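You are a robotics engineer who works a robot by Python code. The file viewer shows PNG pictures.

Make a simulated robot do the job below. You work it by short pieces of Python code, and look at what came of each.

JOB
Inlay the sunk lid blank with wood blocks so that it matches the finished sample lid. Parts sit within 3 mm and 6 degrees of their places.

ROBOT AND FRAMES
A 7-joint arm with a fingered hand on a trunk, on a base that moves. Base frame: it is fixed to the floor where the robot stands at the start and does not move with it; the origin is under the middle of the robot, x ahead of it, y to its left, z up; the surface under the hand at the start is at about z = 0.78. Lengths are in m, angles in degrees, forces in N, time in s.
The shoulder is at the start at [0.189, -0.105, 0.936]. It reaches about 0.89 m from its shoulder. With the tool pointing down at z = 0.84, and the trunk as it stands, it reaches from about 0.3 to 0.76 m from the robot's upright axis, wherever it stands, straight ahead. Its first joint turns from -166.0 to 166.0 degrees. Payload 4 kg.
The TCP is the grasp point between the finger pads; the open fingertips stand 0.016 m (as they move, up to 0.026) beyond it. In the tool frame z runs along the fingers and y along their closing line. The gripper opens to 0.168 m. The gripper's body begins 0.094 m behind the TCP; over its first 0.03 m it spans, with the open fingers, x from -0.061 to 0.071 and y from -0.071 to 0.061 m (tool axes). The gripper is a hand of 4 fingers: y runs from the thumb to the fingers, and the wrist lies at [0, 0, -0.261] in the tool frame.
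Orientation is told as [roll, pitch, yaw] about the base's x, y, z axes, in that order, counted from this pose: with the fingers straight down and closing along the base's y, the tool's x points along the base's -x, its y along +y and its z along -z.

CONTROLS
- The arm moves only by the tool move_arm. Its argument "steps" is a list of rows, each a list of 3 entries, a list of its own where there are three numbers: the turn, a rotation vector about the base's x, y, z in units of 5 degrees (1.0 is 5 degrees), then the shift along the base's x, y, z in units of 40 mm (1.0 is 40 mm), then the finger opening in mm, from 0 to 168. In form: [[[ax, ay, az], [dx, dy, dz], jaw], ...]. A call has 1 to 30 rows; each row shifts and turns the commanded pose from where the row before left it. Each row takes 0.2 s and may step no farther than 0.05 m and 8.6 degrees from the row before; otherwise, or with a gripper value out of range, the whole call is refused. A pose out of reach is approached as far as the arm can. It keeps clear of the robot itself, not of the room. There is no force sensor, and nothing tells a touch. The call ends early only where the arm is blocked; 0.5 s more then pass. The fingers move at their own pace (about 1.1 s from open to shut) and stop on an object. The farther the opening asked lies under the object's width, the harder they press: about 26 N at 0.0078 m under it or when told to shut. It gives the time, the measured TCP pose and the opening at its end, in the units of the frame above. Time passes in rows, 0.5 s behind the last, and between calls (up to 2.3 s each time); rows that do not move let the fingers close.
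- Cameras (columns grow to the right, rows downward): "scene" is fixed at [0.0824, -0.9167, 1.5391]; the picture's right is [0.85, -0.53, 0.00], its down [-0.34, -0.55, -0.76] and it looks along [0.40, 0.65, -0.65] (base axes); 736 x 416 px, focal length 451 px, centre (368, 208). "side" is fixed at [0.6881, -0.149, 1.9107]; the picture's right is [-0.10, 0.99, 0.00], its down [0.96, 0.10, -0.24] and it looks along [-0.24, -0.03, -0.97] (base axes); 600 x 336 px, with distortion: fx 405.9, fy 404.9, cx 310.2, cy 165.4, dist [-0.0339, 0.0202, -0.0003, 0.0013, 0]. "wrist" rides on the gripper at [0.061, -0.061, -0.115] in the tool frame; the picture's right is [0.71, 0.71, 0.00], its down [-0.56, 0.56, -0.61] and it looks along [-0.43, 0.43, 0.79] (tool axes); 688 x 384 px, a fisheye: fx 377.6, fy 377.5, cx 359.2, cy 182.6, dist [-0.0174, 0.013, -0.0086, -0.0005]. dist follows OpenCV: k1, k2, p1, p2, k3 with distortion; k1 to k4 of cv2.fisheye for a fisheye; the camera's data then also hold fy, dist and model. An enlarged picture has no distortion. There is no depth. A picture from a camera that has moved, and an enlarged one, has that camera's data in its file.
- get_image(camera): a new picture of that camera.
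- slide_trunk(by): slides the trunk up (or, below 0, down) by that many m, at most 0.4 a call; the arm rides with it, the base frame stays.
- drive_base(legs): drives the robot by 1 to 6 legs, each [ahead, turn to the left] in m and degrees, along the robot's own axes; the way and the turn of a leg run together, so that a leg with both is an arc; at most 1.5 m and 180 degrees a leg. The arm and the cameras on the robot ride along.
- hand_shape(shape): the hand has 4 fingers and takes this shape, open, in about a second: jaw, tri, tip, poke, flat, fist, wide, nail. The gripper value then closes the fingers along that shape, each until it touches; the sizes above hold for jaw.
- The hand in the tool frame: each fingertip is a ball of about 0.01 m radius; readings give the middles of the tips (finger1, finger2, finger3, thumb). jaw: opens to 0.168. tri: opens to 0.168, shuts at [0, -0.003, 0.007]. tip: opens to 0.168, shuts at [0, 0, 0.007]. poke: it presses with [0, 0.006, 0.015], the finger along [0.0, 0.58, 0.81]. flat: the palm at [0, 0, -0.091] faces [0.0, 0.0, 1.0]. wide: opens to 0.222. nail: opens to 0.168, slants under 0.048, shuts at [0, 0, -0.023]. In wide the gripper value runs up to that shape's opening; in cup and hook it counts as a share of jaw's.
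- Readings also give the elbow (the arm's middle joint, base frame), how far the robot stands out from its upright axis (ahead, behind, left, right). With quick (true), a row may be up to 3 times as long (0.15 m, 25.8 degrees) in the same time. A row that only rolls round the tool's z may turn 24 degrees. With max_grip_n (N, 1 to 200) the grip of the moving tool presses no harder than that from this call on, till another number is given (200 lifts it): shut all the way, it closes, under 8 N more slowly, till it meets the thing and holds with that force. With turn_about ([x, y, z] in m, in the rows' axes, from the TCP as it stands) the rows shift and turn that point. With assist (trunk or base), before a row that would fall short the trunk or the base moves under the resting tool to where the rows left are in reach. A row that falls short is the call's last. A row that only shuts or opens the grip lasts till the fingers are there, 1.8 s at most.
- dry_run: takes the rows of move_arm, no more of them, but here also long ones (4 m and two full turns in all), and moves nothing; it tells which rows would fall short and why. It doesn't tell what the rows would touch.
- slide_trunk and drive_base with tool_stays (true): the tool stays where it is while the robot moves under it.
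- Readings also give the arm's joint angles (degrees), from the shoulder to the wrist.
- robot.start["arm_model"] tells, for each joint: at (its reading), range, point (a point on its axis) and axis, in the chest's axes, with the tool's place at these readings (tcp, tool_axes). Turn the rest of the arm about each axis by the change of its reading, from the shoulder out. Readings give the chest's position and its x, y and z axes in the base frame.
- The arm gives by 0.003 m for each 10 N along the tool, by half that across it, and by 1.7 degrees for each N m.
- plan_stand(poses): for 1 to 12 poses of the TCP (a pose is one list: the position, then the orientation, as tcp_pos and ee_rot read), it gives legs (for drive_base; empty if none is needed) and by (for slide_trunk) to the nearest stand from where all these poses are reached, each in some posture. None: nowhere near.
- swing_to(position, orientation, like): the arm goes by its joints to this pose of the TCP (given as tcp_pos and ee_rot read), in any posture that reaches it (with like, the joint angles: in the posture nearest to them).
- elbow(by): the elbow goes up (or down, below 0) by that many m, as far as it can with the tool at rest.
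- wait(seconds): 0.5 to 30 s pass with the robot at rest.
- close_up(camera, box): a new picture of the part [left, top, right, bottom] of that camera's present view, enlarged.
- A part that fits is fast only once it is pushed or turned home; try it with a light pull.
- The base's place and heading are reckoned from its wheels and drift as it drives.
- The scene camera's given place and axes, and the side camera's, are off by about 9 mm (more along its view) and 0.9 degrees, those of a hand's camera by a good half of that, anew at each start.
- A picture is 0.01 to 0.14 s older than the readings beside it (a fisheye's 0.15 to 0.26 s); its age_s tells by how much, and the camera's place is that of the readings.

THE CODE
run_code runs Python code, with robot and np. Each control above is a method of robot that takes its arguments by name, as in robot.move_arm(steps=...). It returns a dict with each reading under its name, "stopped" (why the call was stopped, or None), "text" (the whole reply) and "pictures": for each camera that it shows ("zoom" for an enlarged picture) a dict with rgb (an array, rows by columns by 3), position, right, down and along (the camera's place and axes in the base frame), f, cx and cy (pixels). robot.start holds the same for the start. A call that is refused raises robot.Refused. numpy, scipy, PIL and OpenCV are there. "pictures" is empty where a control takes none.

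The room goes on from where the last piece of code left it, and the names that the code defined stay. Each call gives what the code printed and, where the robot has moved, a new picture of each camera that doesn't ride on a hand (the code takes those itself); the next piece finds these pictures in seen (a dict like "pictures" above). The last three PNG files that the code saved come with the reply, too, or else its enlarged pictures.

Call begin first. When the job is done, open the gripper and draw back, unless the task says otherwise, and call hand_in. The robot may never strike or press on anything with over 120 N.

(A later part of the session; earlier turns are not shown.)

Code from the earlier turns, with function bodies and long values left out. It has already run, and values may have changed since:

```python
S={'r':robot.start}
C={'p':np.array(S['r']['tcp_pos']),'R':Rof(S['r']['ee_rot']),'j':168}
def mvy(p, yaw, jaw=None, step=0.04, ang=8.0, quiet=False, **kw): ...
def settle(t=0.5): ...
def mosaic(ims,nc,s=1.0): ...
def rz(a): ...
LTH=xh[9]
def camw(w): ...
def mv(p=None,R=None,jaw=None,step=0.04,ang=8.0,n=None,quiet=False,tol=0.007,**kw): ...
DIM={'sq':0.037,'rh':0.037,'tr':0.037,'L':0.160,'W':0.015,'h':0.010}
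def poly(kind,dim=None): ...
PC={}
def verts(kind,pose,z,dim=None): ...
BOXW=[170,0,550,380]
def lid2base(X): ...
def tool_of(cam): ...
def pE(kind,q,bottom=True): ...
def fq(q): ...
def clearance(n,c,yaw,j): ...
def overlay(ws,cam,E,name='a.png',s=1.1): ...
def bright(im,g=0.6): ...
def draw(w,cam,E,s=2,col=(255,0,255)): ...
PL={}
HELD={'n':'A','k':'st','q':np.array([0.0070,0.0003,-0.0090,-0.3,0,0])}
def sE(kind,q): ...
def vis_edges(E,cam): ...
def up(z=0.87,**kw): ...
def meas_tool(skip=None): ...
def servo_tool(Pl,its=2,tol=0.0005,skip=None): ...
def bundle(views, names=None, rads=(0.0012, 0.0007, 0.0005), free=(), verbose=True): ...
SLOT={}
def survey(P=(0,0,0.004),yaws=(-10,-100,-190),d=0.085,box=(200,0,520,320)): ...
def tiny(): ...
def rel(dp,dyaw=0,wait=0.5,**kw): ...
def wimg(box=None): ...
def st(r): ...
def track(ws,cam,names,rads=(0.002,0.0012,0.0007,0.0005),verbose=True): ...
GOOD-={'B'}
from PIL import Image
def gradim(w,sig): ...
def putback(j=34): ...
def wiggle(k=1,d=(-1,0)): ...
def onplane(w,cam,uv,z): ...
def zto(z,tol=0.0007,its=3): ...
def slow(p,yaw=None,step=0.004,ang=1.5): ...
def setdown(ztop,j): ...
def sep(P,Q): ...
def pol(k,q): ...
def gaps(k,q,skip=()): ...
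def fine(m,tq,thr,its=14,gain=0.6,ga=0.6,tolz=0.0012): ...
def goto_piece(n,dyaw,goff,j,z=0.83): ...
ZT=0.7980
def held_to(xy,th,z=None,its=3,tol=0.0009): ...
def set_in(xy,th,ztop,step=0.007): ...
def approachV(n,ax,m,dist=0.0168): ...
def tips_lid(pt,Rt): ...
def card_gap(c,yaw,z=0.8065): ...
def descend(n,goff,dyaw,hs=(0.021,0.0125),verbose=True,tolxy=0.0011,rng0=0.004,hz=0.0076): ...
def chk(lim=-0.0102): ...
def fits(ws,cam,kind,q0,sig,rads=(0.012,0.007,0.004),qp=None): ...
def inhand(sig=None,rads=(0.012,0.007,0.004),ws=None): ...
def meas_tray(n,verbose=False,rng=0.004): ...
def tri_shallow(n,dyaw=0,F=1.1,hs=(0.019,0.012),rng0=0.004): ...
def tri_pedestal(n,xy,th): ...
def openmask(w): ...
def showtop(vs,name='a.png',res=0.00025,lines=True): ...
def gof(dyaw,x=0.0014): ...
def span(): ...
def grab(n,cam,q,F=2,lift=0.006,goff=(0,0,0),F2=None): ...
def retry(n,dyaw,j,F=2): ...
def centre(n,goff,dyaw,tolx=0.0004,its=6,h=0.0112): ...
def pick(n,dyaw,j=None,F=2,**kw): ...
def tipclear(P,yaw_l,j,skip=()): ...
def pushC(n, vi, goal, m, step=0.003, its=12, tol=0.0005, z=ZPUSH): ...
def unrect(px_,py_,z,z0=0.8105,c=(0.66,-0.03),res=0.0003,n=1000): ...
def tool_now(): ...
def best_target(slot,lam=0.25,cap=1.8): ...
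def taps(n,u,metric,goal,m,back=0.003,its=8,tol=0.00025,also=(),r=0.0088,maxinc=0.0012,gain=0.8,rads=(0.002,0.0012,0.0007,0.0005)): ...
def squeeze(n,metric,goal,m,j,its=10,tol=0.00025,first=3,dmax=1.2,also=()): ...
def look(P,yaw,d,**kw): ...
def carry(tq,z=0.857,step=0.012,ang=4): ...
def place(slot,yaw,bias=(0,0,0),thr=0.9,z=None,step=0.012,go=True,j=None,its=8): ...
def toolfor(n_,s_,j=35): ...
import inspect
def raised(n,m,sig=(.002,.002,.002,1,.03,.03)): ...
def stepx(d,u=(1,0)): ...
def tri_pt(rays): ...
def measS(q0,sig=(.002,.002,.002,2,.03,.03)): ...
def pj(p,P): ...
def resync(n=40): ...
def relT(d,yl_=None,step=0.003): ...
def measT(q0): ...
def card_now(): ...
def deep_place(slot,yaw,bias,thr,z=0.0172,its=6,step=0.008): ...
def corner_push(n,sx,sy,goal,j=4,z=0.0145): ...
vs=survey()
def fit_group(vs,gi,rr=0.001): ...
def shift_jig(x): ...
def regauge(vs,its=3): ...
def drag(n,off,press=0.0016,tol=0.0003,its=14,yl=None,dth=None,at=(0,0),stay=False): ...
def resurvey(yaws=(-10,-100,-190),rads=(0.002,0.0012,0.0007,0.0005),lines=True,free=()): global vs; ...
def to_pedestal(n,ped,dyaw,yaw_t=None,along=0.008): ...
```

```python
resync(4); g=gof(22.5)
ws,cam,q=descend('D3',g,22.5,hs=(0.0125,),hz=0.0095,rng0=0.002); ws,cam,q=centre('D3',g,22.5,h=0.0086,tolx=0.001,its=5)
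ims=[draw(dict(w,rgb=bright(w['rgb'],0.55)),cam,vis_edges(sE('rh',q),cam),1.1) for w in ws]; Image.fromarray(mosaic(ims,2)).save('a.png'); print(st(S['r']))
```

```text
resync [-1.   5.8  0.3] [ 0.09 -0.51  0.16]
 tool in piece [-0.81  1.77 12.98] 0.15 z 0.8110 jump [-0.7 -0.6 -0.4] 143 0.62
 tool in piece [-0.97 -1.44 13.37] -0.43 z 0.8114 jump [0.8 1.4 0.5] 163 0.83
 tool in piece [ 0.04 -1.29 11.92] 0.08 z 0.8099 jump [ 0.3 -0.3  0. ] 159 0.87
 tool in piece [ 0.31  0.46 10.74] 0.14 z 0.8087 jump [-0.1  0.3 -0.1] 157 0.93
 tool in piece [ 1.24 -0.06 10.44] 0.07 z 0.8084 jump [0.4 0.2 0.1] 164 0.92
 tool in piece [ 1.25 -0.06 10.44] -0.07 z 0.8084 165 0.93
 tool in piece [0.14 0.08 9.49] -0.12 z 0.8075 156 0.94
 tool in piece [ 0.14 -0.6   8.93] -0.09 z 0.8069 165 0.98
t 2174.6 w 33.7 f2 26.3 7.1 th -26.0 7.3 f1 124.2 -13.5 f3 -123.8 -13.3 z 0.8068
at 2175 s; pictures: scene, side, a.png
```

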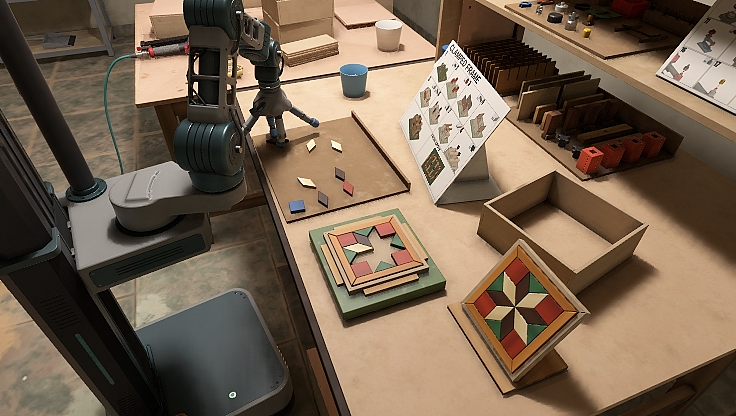

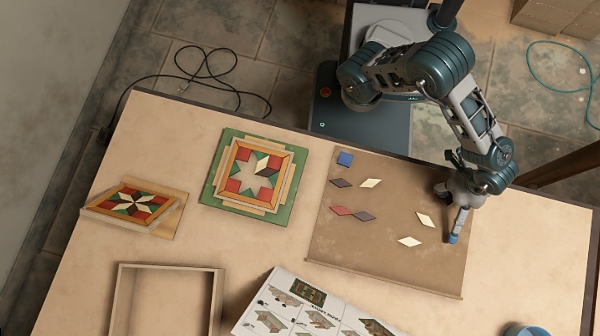

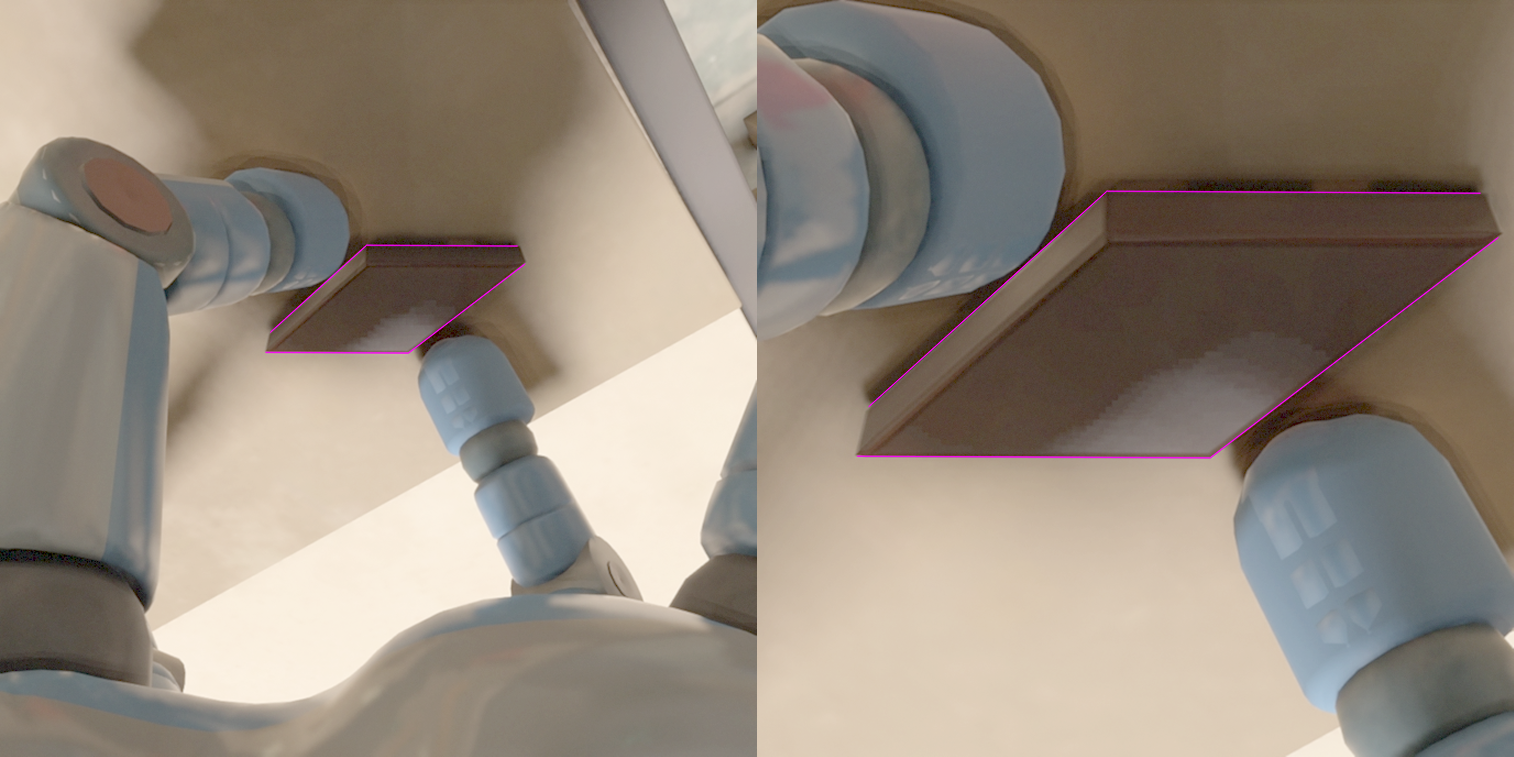

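```python
grab('D3',cam,q,F=1.3,goff=g); to_pedestal('D3','C2',22.5,yaw_t=50)
```

```text
shut t 2176.8 w 23.1 f2 21.8 7.0 th -20.5 6.5 f1 121.9 -9.7 f3 -120.7 -10.7 z 0.8070
    -1.27 -0.64 -8.90 th -22.73 tilt 0.09 -0.18 {'n': 120, 'med': 0.23, 'inl': 0.98, 'mag': 3.5}
   t 2179.9 w 23.1 f2 21.8 7.0 th -20.5 6.5 f1 121.9 -9.7 f3 -120.7 -10.7 z 0.8087 -1.30 -0.71 -9.29 th -22.72 tilt 1.27 -0.23 122 0.96
   t 2181.4 w 23.1 f2 21.8 7.0 th -20.5 6.5 f1 121.9 -9.7 f3 -120.7 -10.7 z 0.8137 -1.32 -0.55 -9.58 th -22.64 tilt 1.99 -0.58 128 0.94
   t 2182.7 w 23.1 f2 21.8 7.0 th -20.5 6.5 f1 121.9 -9.7 f3 -120.7 -10.7 z 0.8191 -1.27 -0.42 -9.86 th -23.01 tilt 2.13 -1.26 128 0.89
   t 2188.1 w 1.9 f2 14.8 6.9 th -7.4 7.0 f1 123.9 -12.5 f3 -124.3 -13.4 z 0.8217 -0.74 -1.62 -8.34 th -24.51 tilt 2.28 -1.35 45 0.4
Traceback (most recent call last):
  File "code232", line 1, in <module>
    grab('D3',cam,q,F=1.3,goff=g); to_pedestal('D3','C2',22.5,yaw_t=50)
                                   ~~~~~~~~~~~^^^^^^^^^^^^^^^^^^^^^^^^^
  File "code230", line 7, in to_pedestal
    slow(np.r_[xy-(rz(yaw)@qh[:3])[:2],0.8205],yaw,step=0.008,ang=3)
    ~~~~^^^^^^^^^^^^^^^^^^^^^^^^^^^^^^^^^^^^^^^^^^^^^^^^^^^^^^^^^^^^
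  File "code104", line 6, in slow
    mvy(p,C['yaw'] if yaw is None else yaw,step=step,ang=ang,quiet=True); settle(); return chk()
                                                                                           ~~~^^
  File "code127", line 4, in chk
    if info['inl']<0.55 or info['n']<15 or qh[2]<lim or S['r']['gripper_width']<wmin: overlay(ws,CAMH,vis_edges(sE(HELD['k'],qh),CAMH)); raise RuntimeError('hold doubtful')
                                                                                                                                         ^^^^^^^^^^^^^^^^^^^^^^^^^^^^^^^^^^^
RuntimeError: hold doubtful
at 2188 s; pictures: scene, side, a.png
```

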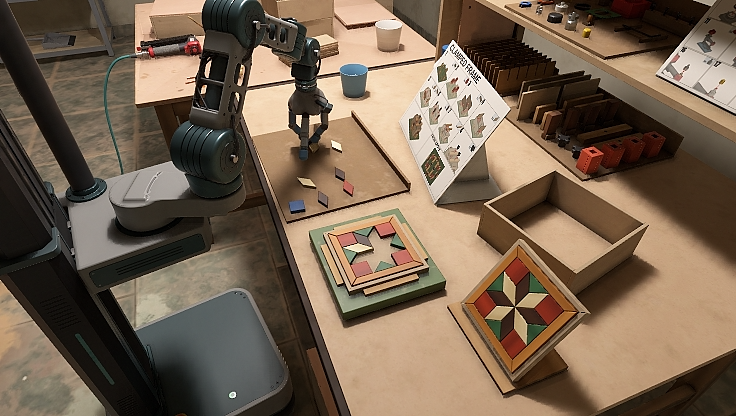

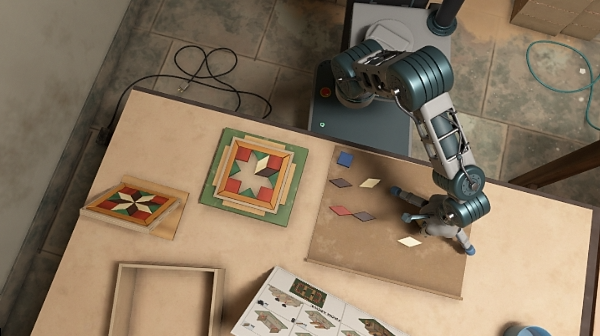

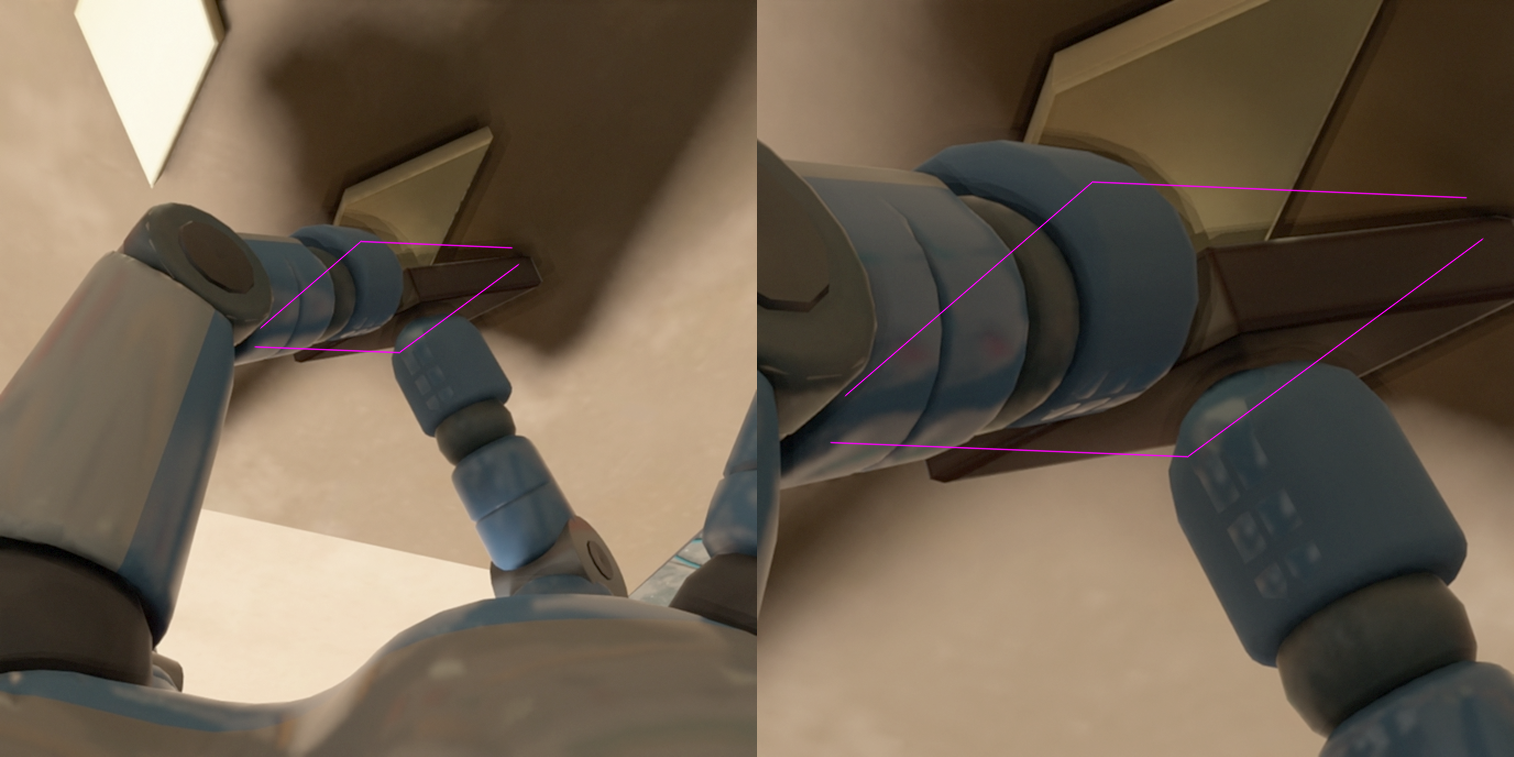

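```python
HELD.clear(); rel([0,0,0.012],step=0.003,wait=0); up(0.86); mv(jaw=60,n=1,quiet=True,max_grip_n=10)
P=np.array([0.52,0.16,0.80]); vs=[]
for yw in (55,-35,-125):
    look(P,yw,0.08,quiet=True); w=wimg((250,50,470,270)); vs.append((w,camw(w)))
Image.fromarray(mosaic([bright(w['rgb'],0.7) for w,c in vs],3)).resize((1800,600)).save('a.png')
```

```text
at 2200 s; pictures: scene, side, a.png
```

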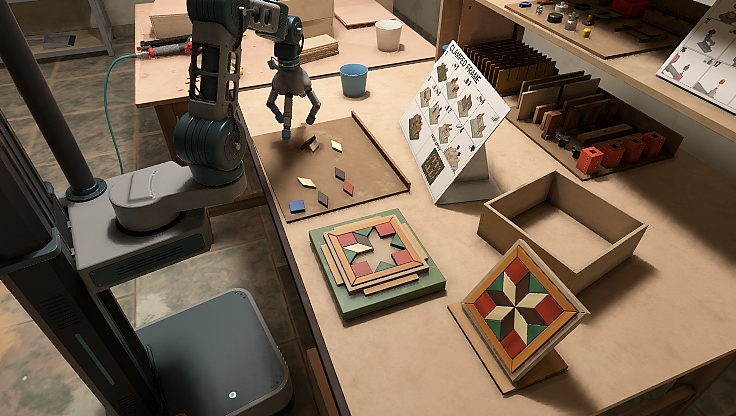

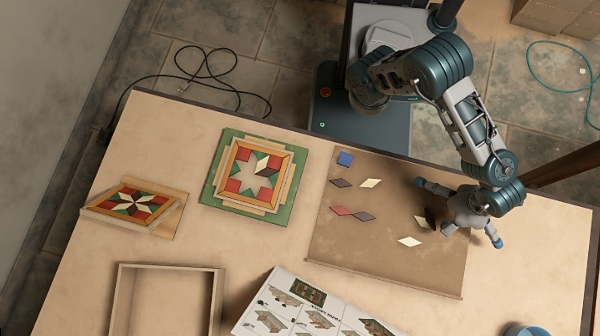

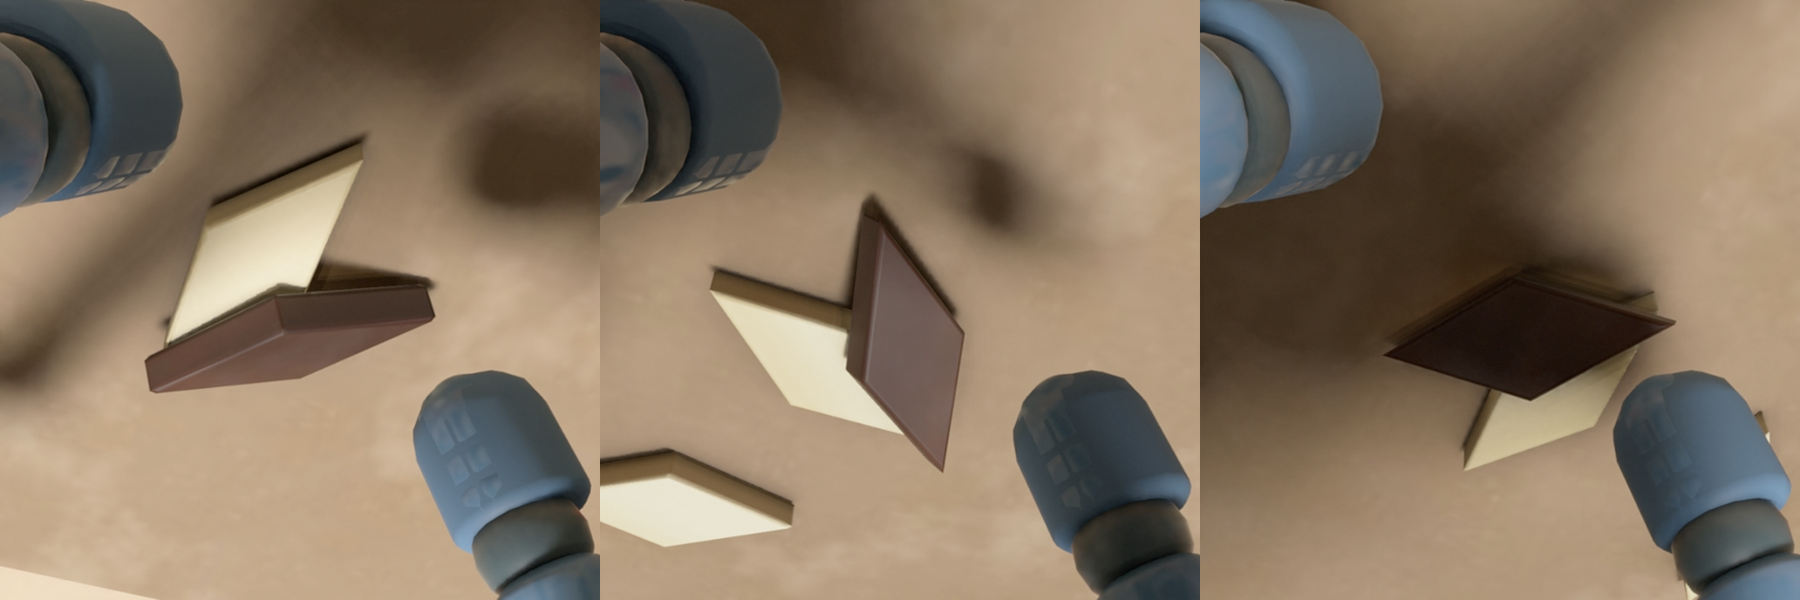

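```python
uv=np.array([[(155,392),(283,333),(435,317),(302,378)],[(343,471),(247,370),(280,222),(364,333)],[(475,322),(331,400),(186,354),(322,279)]],float)*688/600
X=[]
for i in range(4):
    rays=[]
    for (w,cam),u_ in zip(vs,uv):
        d=cam[1]@np.array([(u_[i,0]-w['cx'])/w['f'],(u_[i,1]-w['cy'])/w['f'],1]); rays.append((cam[0],d/np.linalg.norm(d)))
    X.append(tri_pt(rays))
X=np.array(X); print((X*1000).round(1)); n_=np.cross(X[3]-X[1],X[2]-X[0]); n_/=np.linalg.norm(n_); n_*=np.sign(n_[2]); print(n_,np.degrees(np.arccos(abs(n_[2])))); XB=X-0.009*n_; print((XB*1000).round(1))
Y=onplane(vs[1][0],vs[1][1],np.array([(111,290),(190,404),(300,434)],float)*688/600,ZT); print('C2',(Y*1000).round(1))
Y=onplane(vs[0][0],vs[0][1],np.array([(363,160),(209,226),(166,347)],float)*688/600,ZT); print('C2',(Y*1000).round(1))
print(verts('rh',PC['C2'][1],0)[:,:2]*1000)
import matplotlib
tiny()
```

```text
[[553.4 176.4 806.8]
 [526.1 149.6 808.7]
 [491.4 148.9 797.8]
 [518.8 174.3 795.7]]
[-0.29481485  0.37699561  0.87804243] 28.592882473711814
[[556.  173.  798.9]
 [528.8 146.2 800.8]
 [494.1 145.5 789.9]
 [521.5 170.9 787.8]]
C2 [[515.4 113.9 798. ]
 [546.  135.6 798. ]
 [550.9 164.5 798. ]]
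C2 [[515.2 113.1 798. ]
 [544.7 134.5 798. ]
 [550.7 169.1 798. ]]
[[545.47832241 175.50008914]
 [514.6192144  155.37793584]
 [507.02704092 119.32874027]
 [537.88614892 139.45089356]]
Traceback (most recent call last):
  File "code234", line 12, in <module>
    import matplotlib
ModuleNotFoundError: No module named 'matplotlib'
at 2200 s; pictures: none, as the robot has not moved
```

```python
yaw=-45.4; u=np.array([-0.70,0.714,0])
mv(n=1,quiet=True,max_grip_n=3); mvy([0.5458,0.147,0.86],yaw,jaw=0,quiet=True,tol=0.012); mvy([0.5458,0.147,0.83],yaw,step=0.008,quiet=True,tol=0.012); settle(); resync(2)
t=tool_now(); rel([0.5458-t[0],0.147-t[1],0.8225-t[2]],step=0.003); zto(0.8182); print(tool_now(),st(S['r']))
ims=[wimg(BOXW)['rgb']]
for i in range(4):
    rel(u*0.005,step=0.001); print(tool_now())
    if i in(1,3): ims.append(wimg(BOXW)['rgb'])
Image.fromarray(mosaic([bright(a,0.7) for a in ims],3)).resize((1800,600)).save('a.png')
```

```text
resync [-2.   0.4  1.5] [ 0.25  0.39 -0.1 ]
[0.54649201 0.14769489 0.81863106] t 2207.0 w 0.1 f2 8.6 7.5 th -6.6 6.7 f1 111.7 -2.5 f3 -112.2 -3.1 z 0.8191
[0.54365    0.15078905 0.81852429]
[0.53978353 0.15492223 0.81761232]
[0.53606206 0.15781945 0.81825825]
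[0.53207036 0.16095111 0.81742723]
at 2214 s; pictures: scene, side, a.png
```

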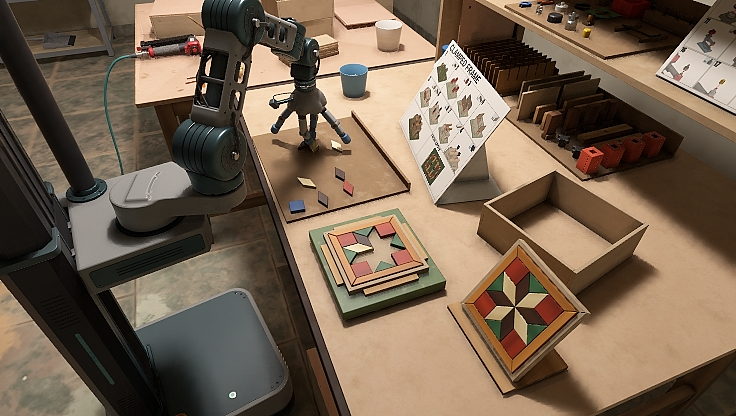

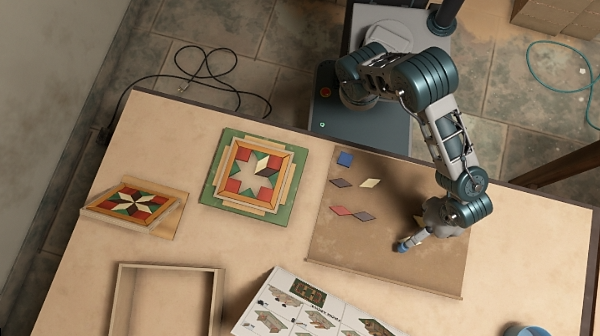

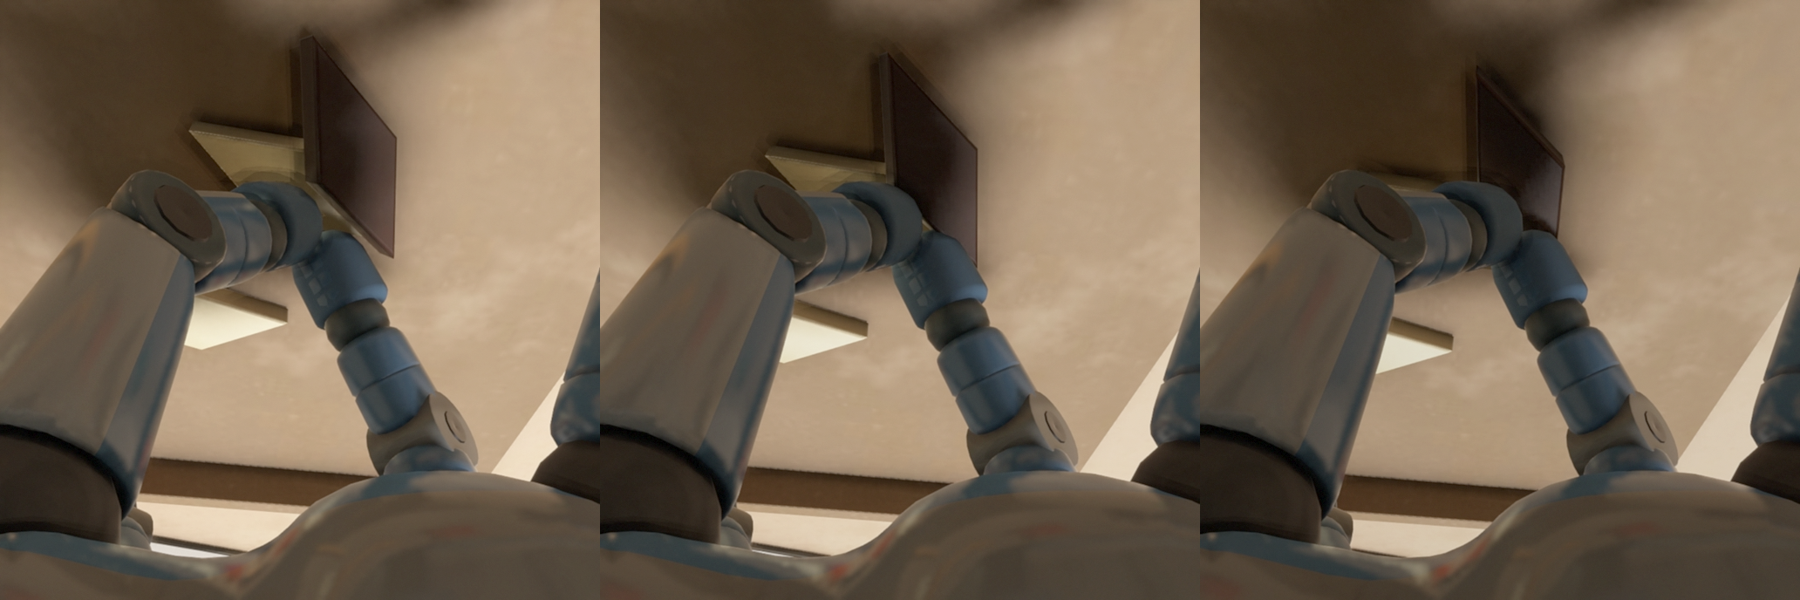

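```python
rel(-u*0.002+[0,0,0.002],step=0.002,wait=0); up(0.86); mv(jaw=60,n=1,quiet=True,max_grip_n=10)
P=np.array([0.52,0.16,0.80]); vs=[]
for yw in (-35,55):
    look(P,yw,0.08,quiet=True); w=wimg((250,50,470,270)); vs.append((w,camw(w)))
Image.fromarray(mosaic([bright(w['rgb'],0.7) for w,c in vs],2)).save('a.png')
```

```text
at 2222 s; pictures: scene, side, a.png
```

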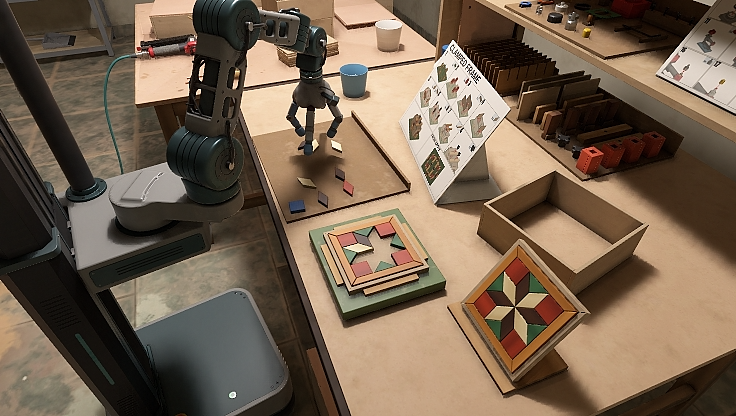

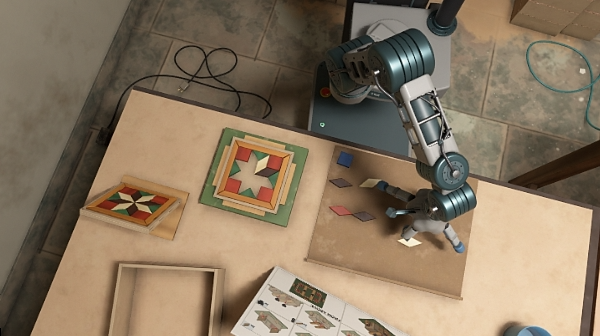

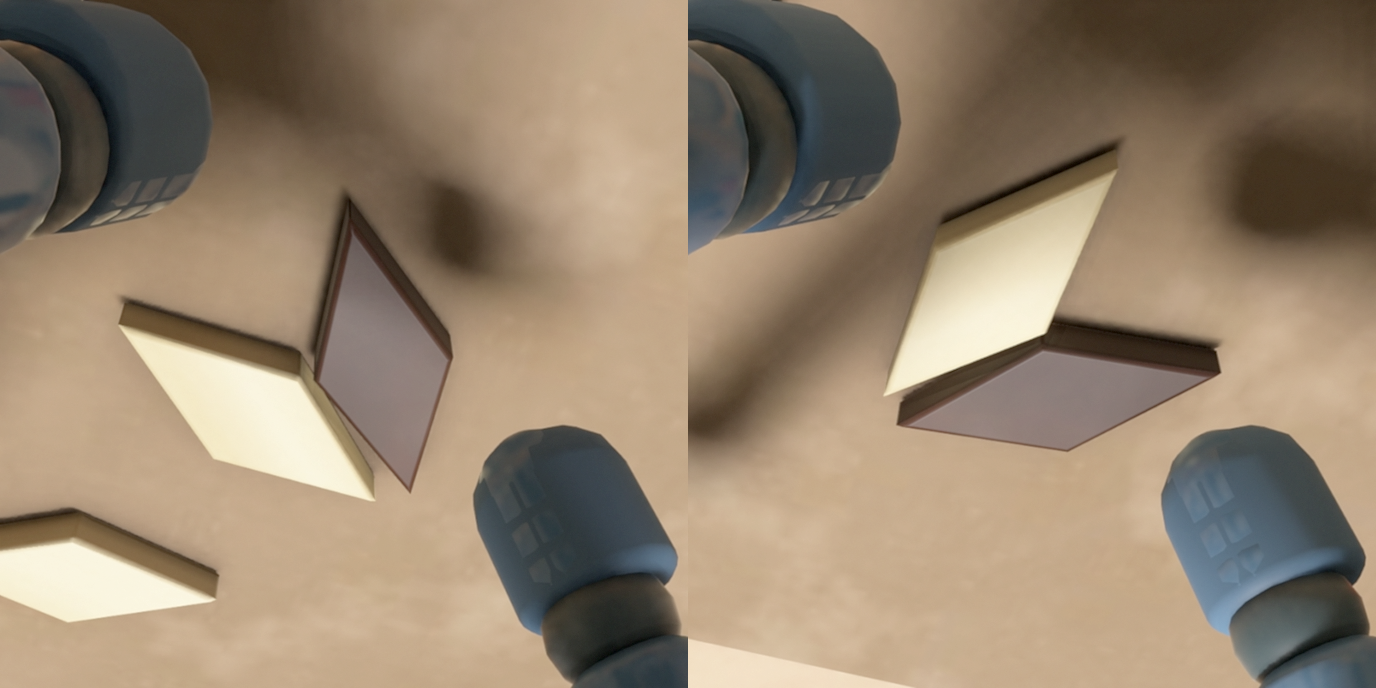

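```python
def fit_rh(n,vs,k,uvs):
    w,cam=vs[k]; Y=onplane(w,cam,np.array(uvs,float),ZT); c=(Y[0]+Y[1])/2; d=Y[1]-Y[0]; q=np.array([c[0],c[1],ZT,np.degrees(np.arctan2(d[1],d[0])),0,0])
    q,info=fits([w],cam,'rh',q,[.003,.003,1e-5,2,1e-4,1e-4],rads=(0.006,0.004)); PC[n][1]=np.array([q[0],q[1],q[3]]); print(n,fq(q),info)
fit_rh('D3',vs,0,[(352,220),(411,492)]); fit_rh('C2',vs,0,[(119,323),(374,500)])
g=np.array([-0.0225+0.0014,0,0]); goto_piece('D3',0,g,18)
ws,cam,q=descend('D3',g,0,hz=0.0095,tolxy=0.0013)
ims=[draw(dict(w,rgb=bright(w['rgb'],0.6)),cam,vis_edges(sE('rh',q),cam),1.1) for w in ws]; Image.fromarray(mosaic(ims,2)).save('a.png'); print(st(S['r']))
```

```text
D3 515.46 165.80 798.00 th 22.20 tilt -0.00 -0.00 {'n': 96, 'med': 0.13, 'inl': 0.98, 'mag': 11.6}
C2 531.80 141.47 798.00 th 58.19 tilt 0.00 -0.00 {'n': 96, 'med': 0.34, 'inl': 0.66, 'mag': 15.3}
clear [(2.8, 'C2'), (67.6, 'C3'), (121.0, 'D2')] yaw 22.2
 tool in piece [ 1.11  0.3  31.21] 0.36 z 0.8292 jump [ 0.1  0.5 -0.1] 126 0.94
 tool in piece [-0.73 -0.95 21.27] -0.1 z 0.8193 jump [ 0.9 -1.6  0. ] 137 0.93
 tool in piece [ 0.55  1.28 11.58] -0.03 z 0.8096 jump [-0.6  0.4 -0.2] 142 0.99
 tool in piece [0.39 1.06 9.7 ] -0.02 z 0.8077 jump [0.2 0.5 0. ] 147 0.96
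t 2229.3 w 17.9 f2 18.4 7.4 th -18.4 5.3 f1 124.1 -13.4 f3 -123.4 -12.7 z 0.8072
at 2229 s; pictures: scene, side, a.png
```

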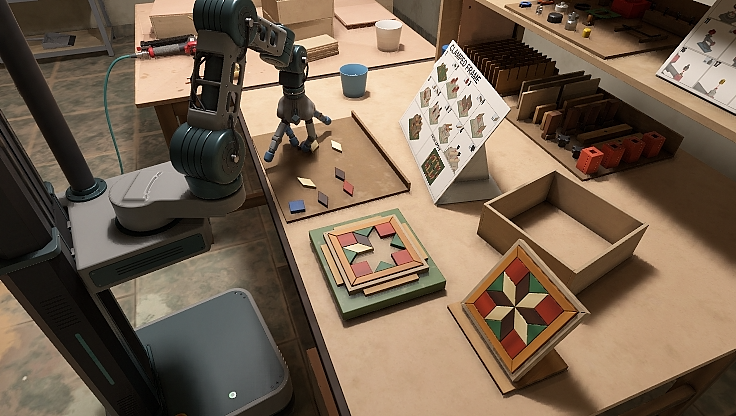

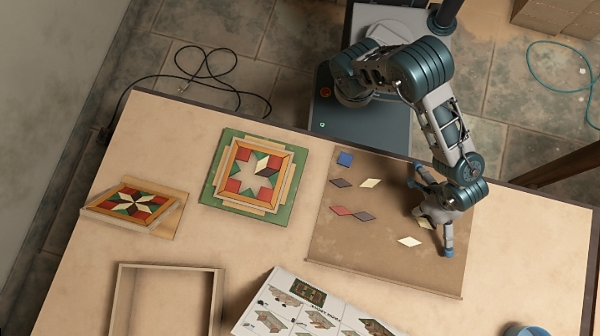

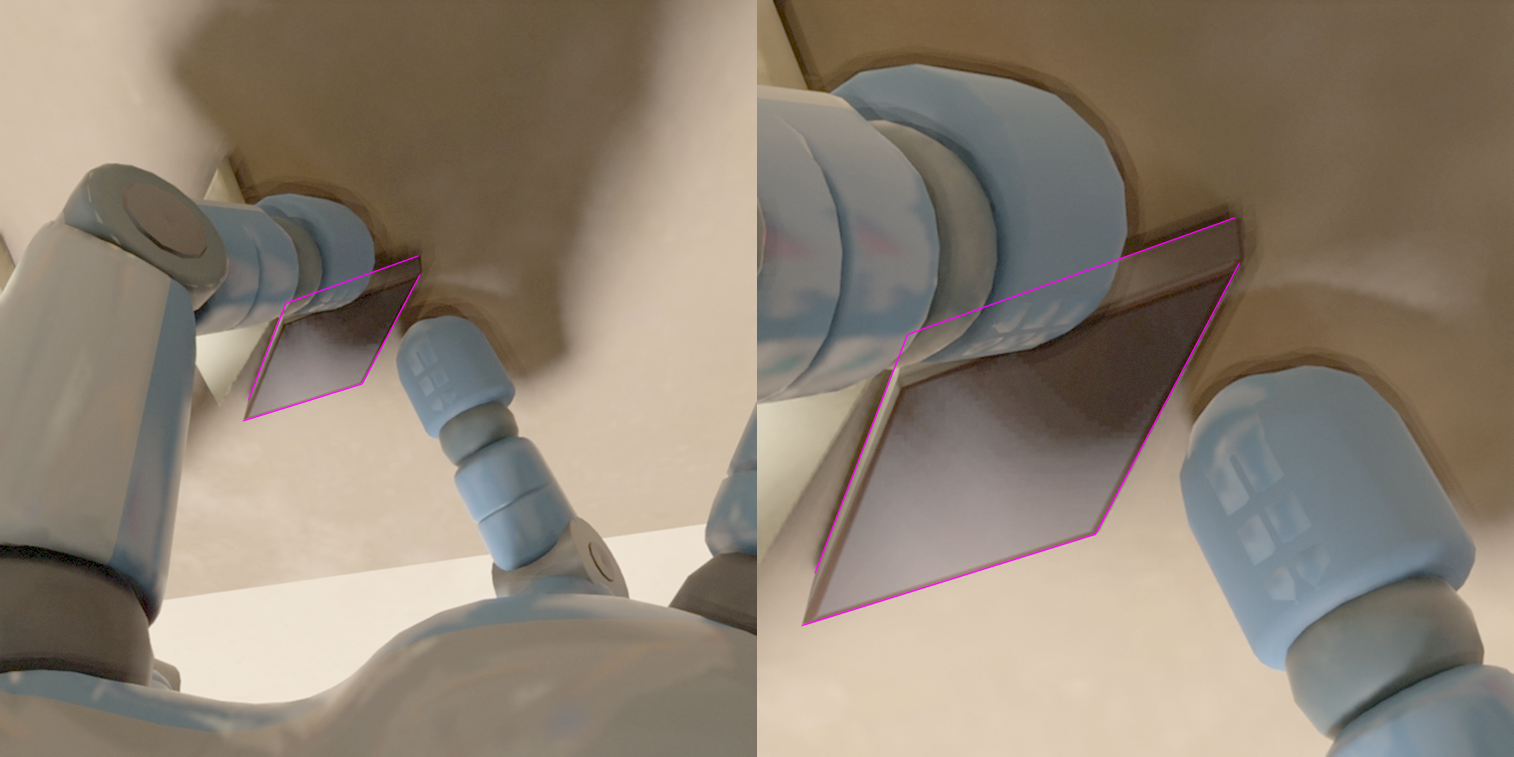

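```python
mv(jaw=0,n=1,quiet=True,max_grip_n=1.0); settle(1.0); print(st(S['r']))
d=np.array([-0.016,0.030,0]); rel(d,step=0.002); print(st(S['r']))
mv(jaw=20,n=1,quiet=True); settle(); rel([0,0,0.02],step=0.004)
PC['D3'][1][:2]+=d[:2]
w=wimg(BOXW); vs=[(w,camw(w))]; Image.fromarray(draw(dict(w,rgb=bright(w['rgb'],0.6)),vs[0][1],vis_edges(sE('rh',np.array([*PC['D3'][1][:2],ZT,PC['D3'][1][2],0,0])),vs[0][1]),1.0)).save('a.png')
```

```text
t 2231.5 w 8.7 f2 12.6 7.4 th -14.3 5.6 f1 121.2 -10.2 f3 -122.4 -11.2 z 0.8074
t 2235.6 w 3.6 f2 10.6 5.8 th -10.6 7.1 f1 121.2 -10.2 f3 -122.4 -11.2 z 0.8083
at 2239 s; pictures: scene, side, a.png
```

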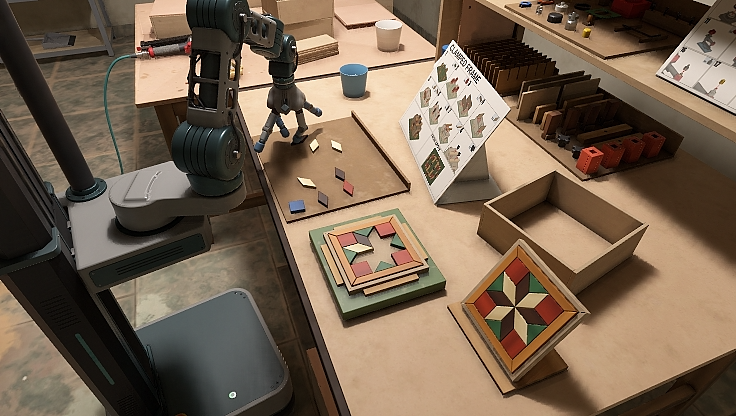

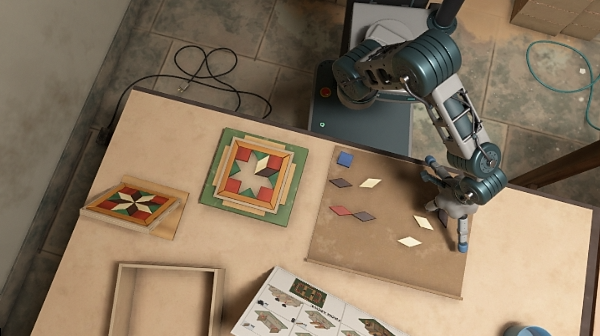

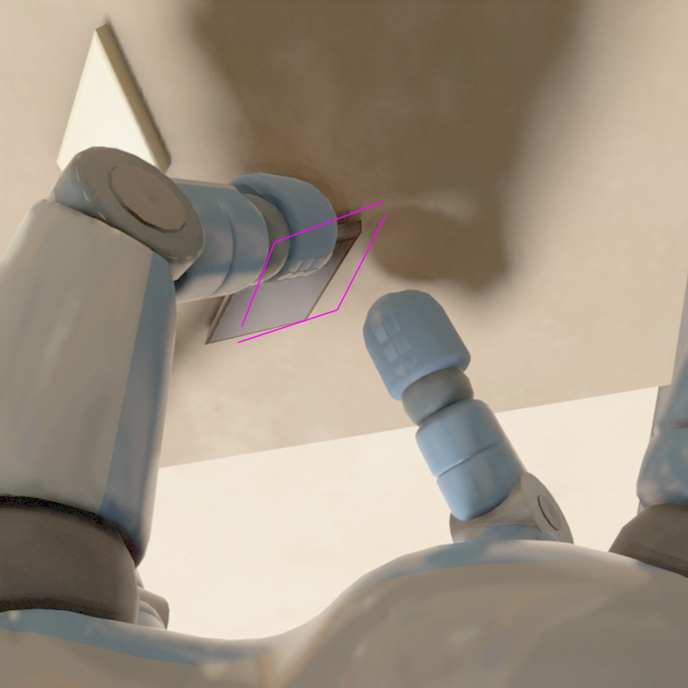

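```python
fit_rh('D3',vs,0,[(361,236),(206,344)])
def pick2(n,dyaw,j=34,F=1.2,first=True,tries=3):
    g=gof(dyaw)
    if first: goto_piece(n,dyaw,g,j); resync(2)
    for t in range(tries):
        ws,cam,q=descend(n,g,dyaw,hz=0.0095,**({} if (first and t==0) else dict(hs=(0.0125,),rng0=0.003))); ws,cam,q=centre(n,g,dyaw,h=0.0084,tolx=0.0008,its=5)
        for i in range(2):
            h=tool_of(cam)[0][2]-q[2]
            if h<0.0086: break
            rel([0,0,-(h-0.0082)],step=0.001); ws,cam,q,pt,Rt,info=meas_tray(n,rng=0.0018); print('  h %.2f'%((pt[2]-q[2])*1000))
        grab(n,cam,q,F=F,goff=g,lift=0.002); z1=HELD['q'][2]; settle(1.0); chk(); z2=HELD['q'][2]
        if z2>-0.0092 and z1-z2<0.00008 and np.abs(HELD['q'][4:]).max()<0.03: return True
        print('creeps; put back'); putback(j); rel([0,0,0.003],step=0.002)
    raise RuntimeError('no good pinch')
p=PC['D3'][1]; print([(dy,clearance('D3',p[:2],p[2]+dy,34)) for dy in (22.5,-22.5)])
pick2('D3',22.5)
```

```text
D3 510.46 195.34 798.00 th 16.36 tilt 0.00 -0.00 {'n': 56, 'med': 0.1, 'inl': 1.0, 'mag': 15.7}
[(22.5, [(np.float64(5.2), 'C2'), (np.float64(59.3), 'C3'), (np.float64(150.6), 'D2')]), (-22.5, [(np.float64(11.3), 'C2'), (np.float64(73.8), 'C3'), (np.float64(147.6), 'D2')])]
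clear [(5.3, 'C2'), (58.8, 'C3'), (151.4, 'D2')] yaw 38.9
resync [ 2.5  0.1 -0.6] [0.19 0.09 0.44]
 tool in piece [ 1.94 -1.33 32.17] -0.02 z 0.8302 jump [-0.4  0.9  0.4] 150 0.93
 tool in piece [ 0.83  0.44 20.74] -0.52 z 0.8187 jump [ 0.  -0.4 -0.1] 143 0.91
 tool in piece [ 0.69  0.45 12.26] 0.12 z 0.8103 jump [-0. -0.  0.] 150 0.95
 tool in piece [ 0.45 -1.26  9.69] 0.12 z 0.8077 jump [ 0.   0.6 -0.2] 157 0.92
 tool in piece [ 0.45 -1.26  9.69] -0.12 z 0.8077 154 0.9
 tool in piece [ 0.13 -0.8   9.2 ] -0.08 z 0.8072 163 0.84
 tool in piece [0.27 0.21 8.54] -0.16 z 0.8065 166 0.96
 shut t 2250.8 w 23.9 f2 21.6 6.9 th -21.1 6.5 f1 120.5 -9.4 f3 -119.7 -8.4 z 0.8070
    -2.22 0.56 -9.12 th -22.45 tilt 0.08 -0.07 {'n': 120, 'med': 0.21, 'inl': 0.97, 'mag': 4.9}
   t 2253.7 w 23.6 f2 20.3 7.5 th -20.6 7.6 f1 120.5 -9.4 f3 -119.7 -8.4 z 0.8076 -2.25 0.25 -9.25 th -22.59 tilt 0.28 -0.24 114 1.0
   t 2254.7 w 23.6 f2 20.3 7.5 th -20.6 7.6 f1 120.5 -9.4 f3 -119.7 -8.4 z 0.8082 -2.30 0.27 -9.42 th -22.49 tilt 0.92 -0.54 122 0.95
   t 2255.7 w 23.6 f2 20.3 7.5 th -20.6 7.6 f1 120.5 -9.4 f3 -119.7 -8.4 z 0.8082 -2.31 0.11 -9.18 th -22.53 tilt 0.70 -0.39 122 0.96
at 2256 s; pictures: scene, side, a.png
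```

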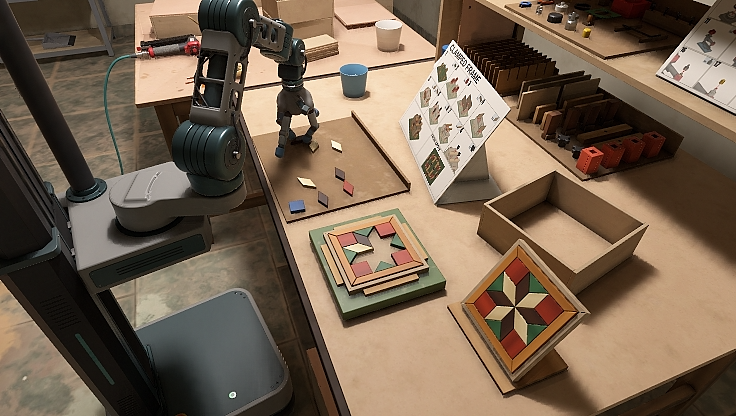

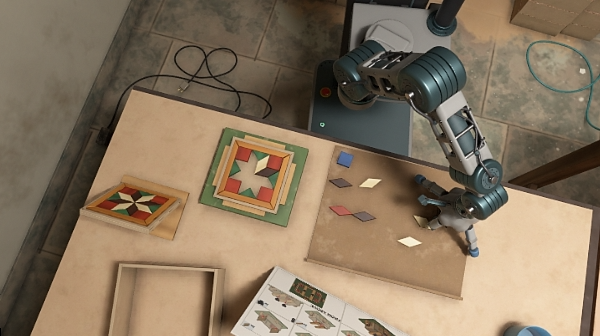

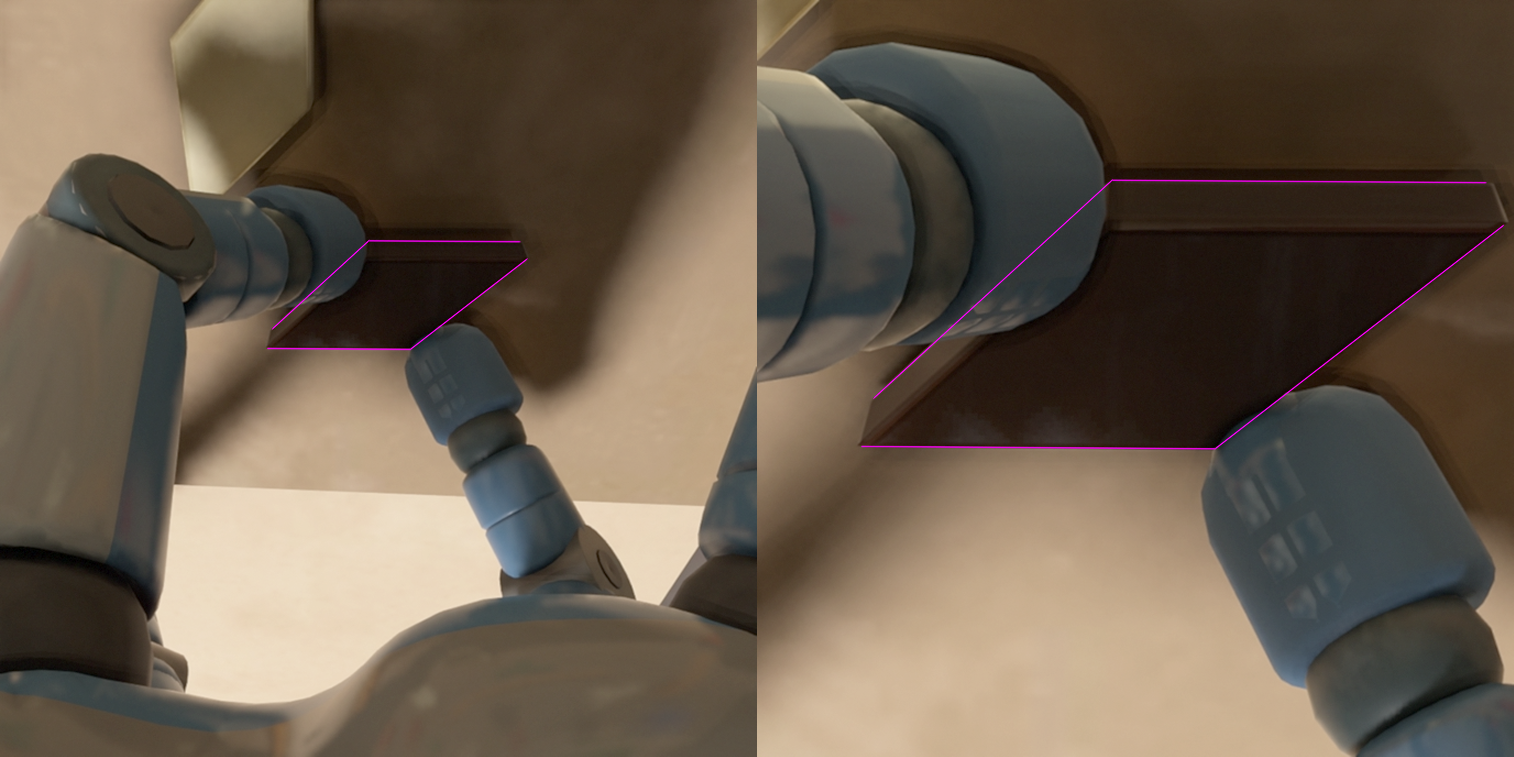

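```python
ws=slow(C['p']+[0,0,0.003],step=0.001); z1=HELD['q'][2]; settle(1.5); chk(); z2=HELD['q'][2]
if z2>-0.0095 and z1-z2<0.0001: to_pedestal('D3','C2',22.5,yaw_t=50,along=0.006)
else: putback(34); tiny()
```

```text
t 2257.2 w 23.6 f2 20.3 7.5 th -20.6 7.6 f1 120.5 -9.4 f3 -119.7 -8.4 z 0.8130 -2.28 0.33 -9.55 th -22.39 tilt 1.17 -0.55 128 0.95
   t 2258.7 w 23.6 f2 20.3 7.5 th -20.6 7.6 f1 120.5 -9.4 f3 -119.7 -8.4 z 0.8130 -2.29 0.34 -9.57 th -22.42 tilt 1.28 -0.66 128 0.95
held 509.76 197.20 802.62 th 16.79 tilt 1.34 -0.27
down 509.69 197.06 798.84 th 16.64 tilt 0.85 -0.46 t 2260.3 w 23.6 f2 20.3 7.5 th -20.6 7.6 f1 120.5 -9.4 f3 -119.7 -8.4 z 0.8078
at 2262 s; pictures: scene, side, a.png
```

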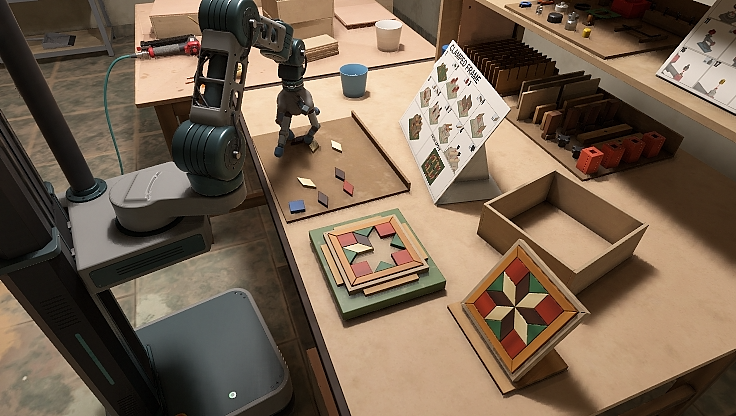

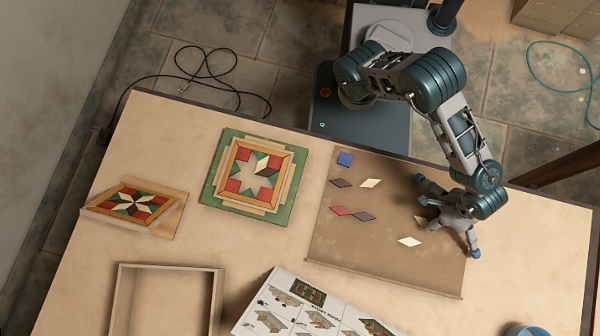

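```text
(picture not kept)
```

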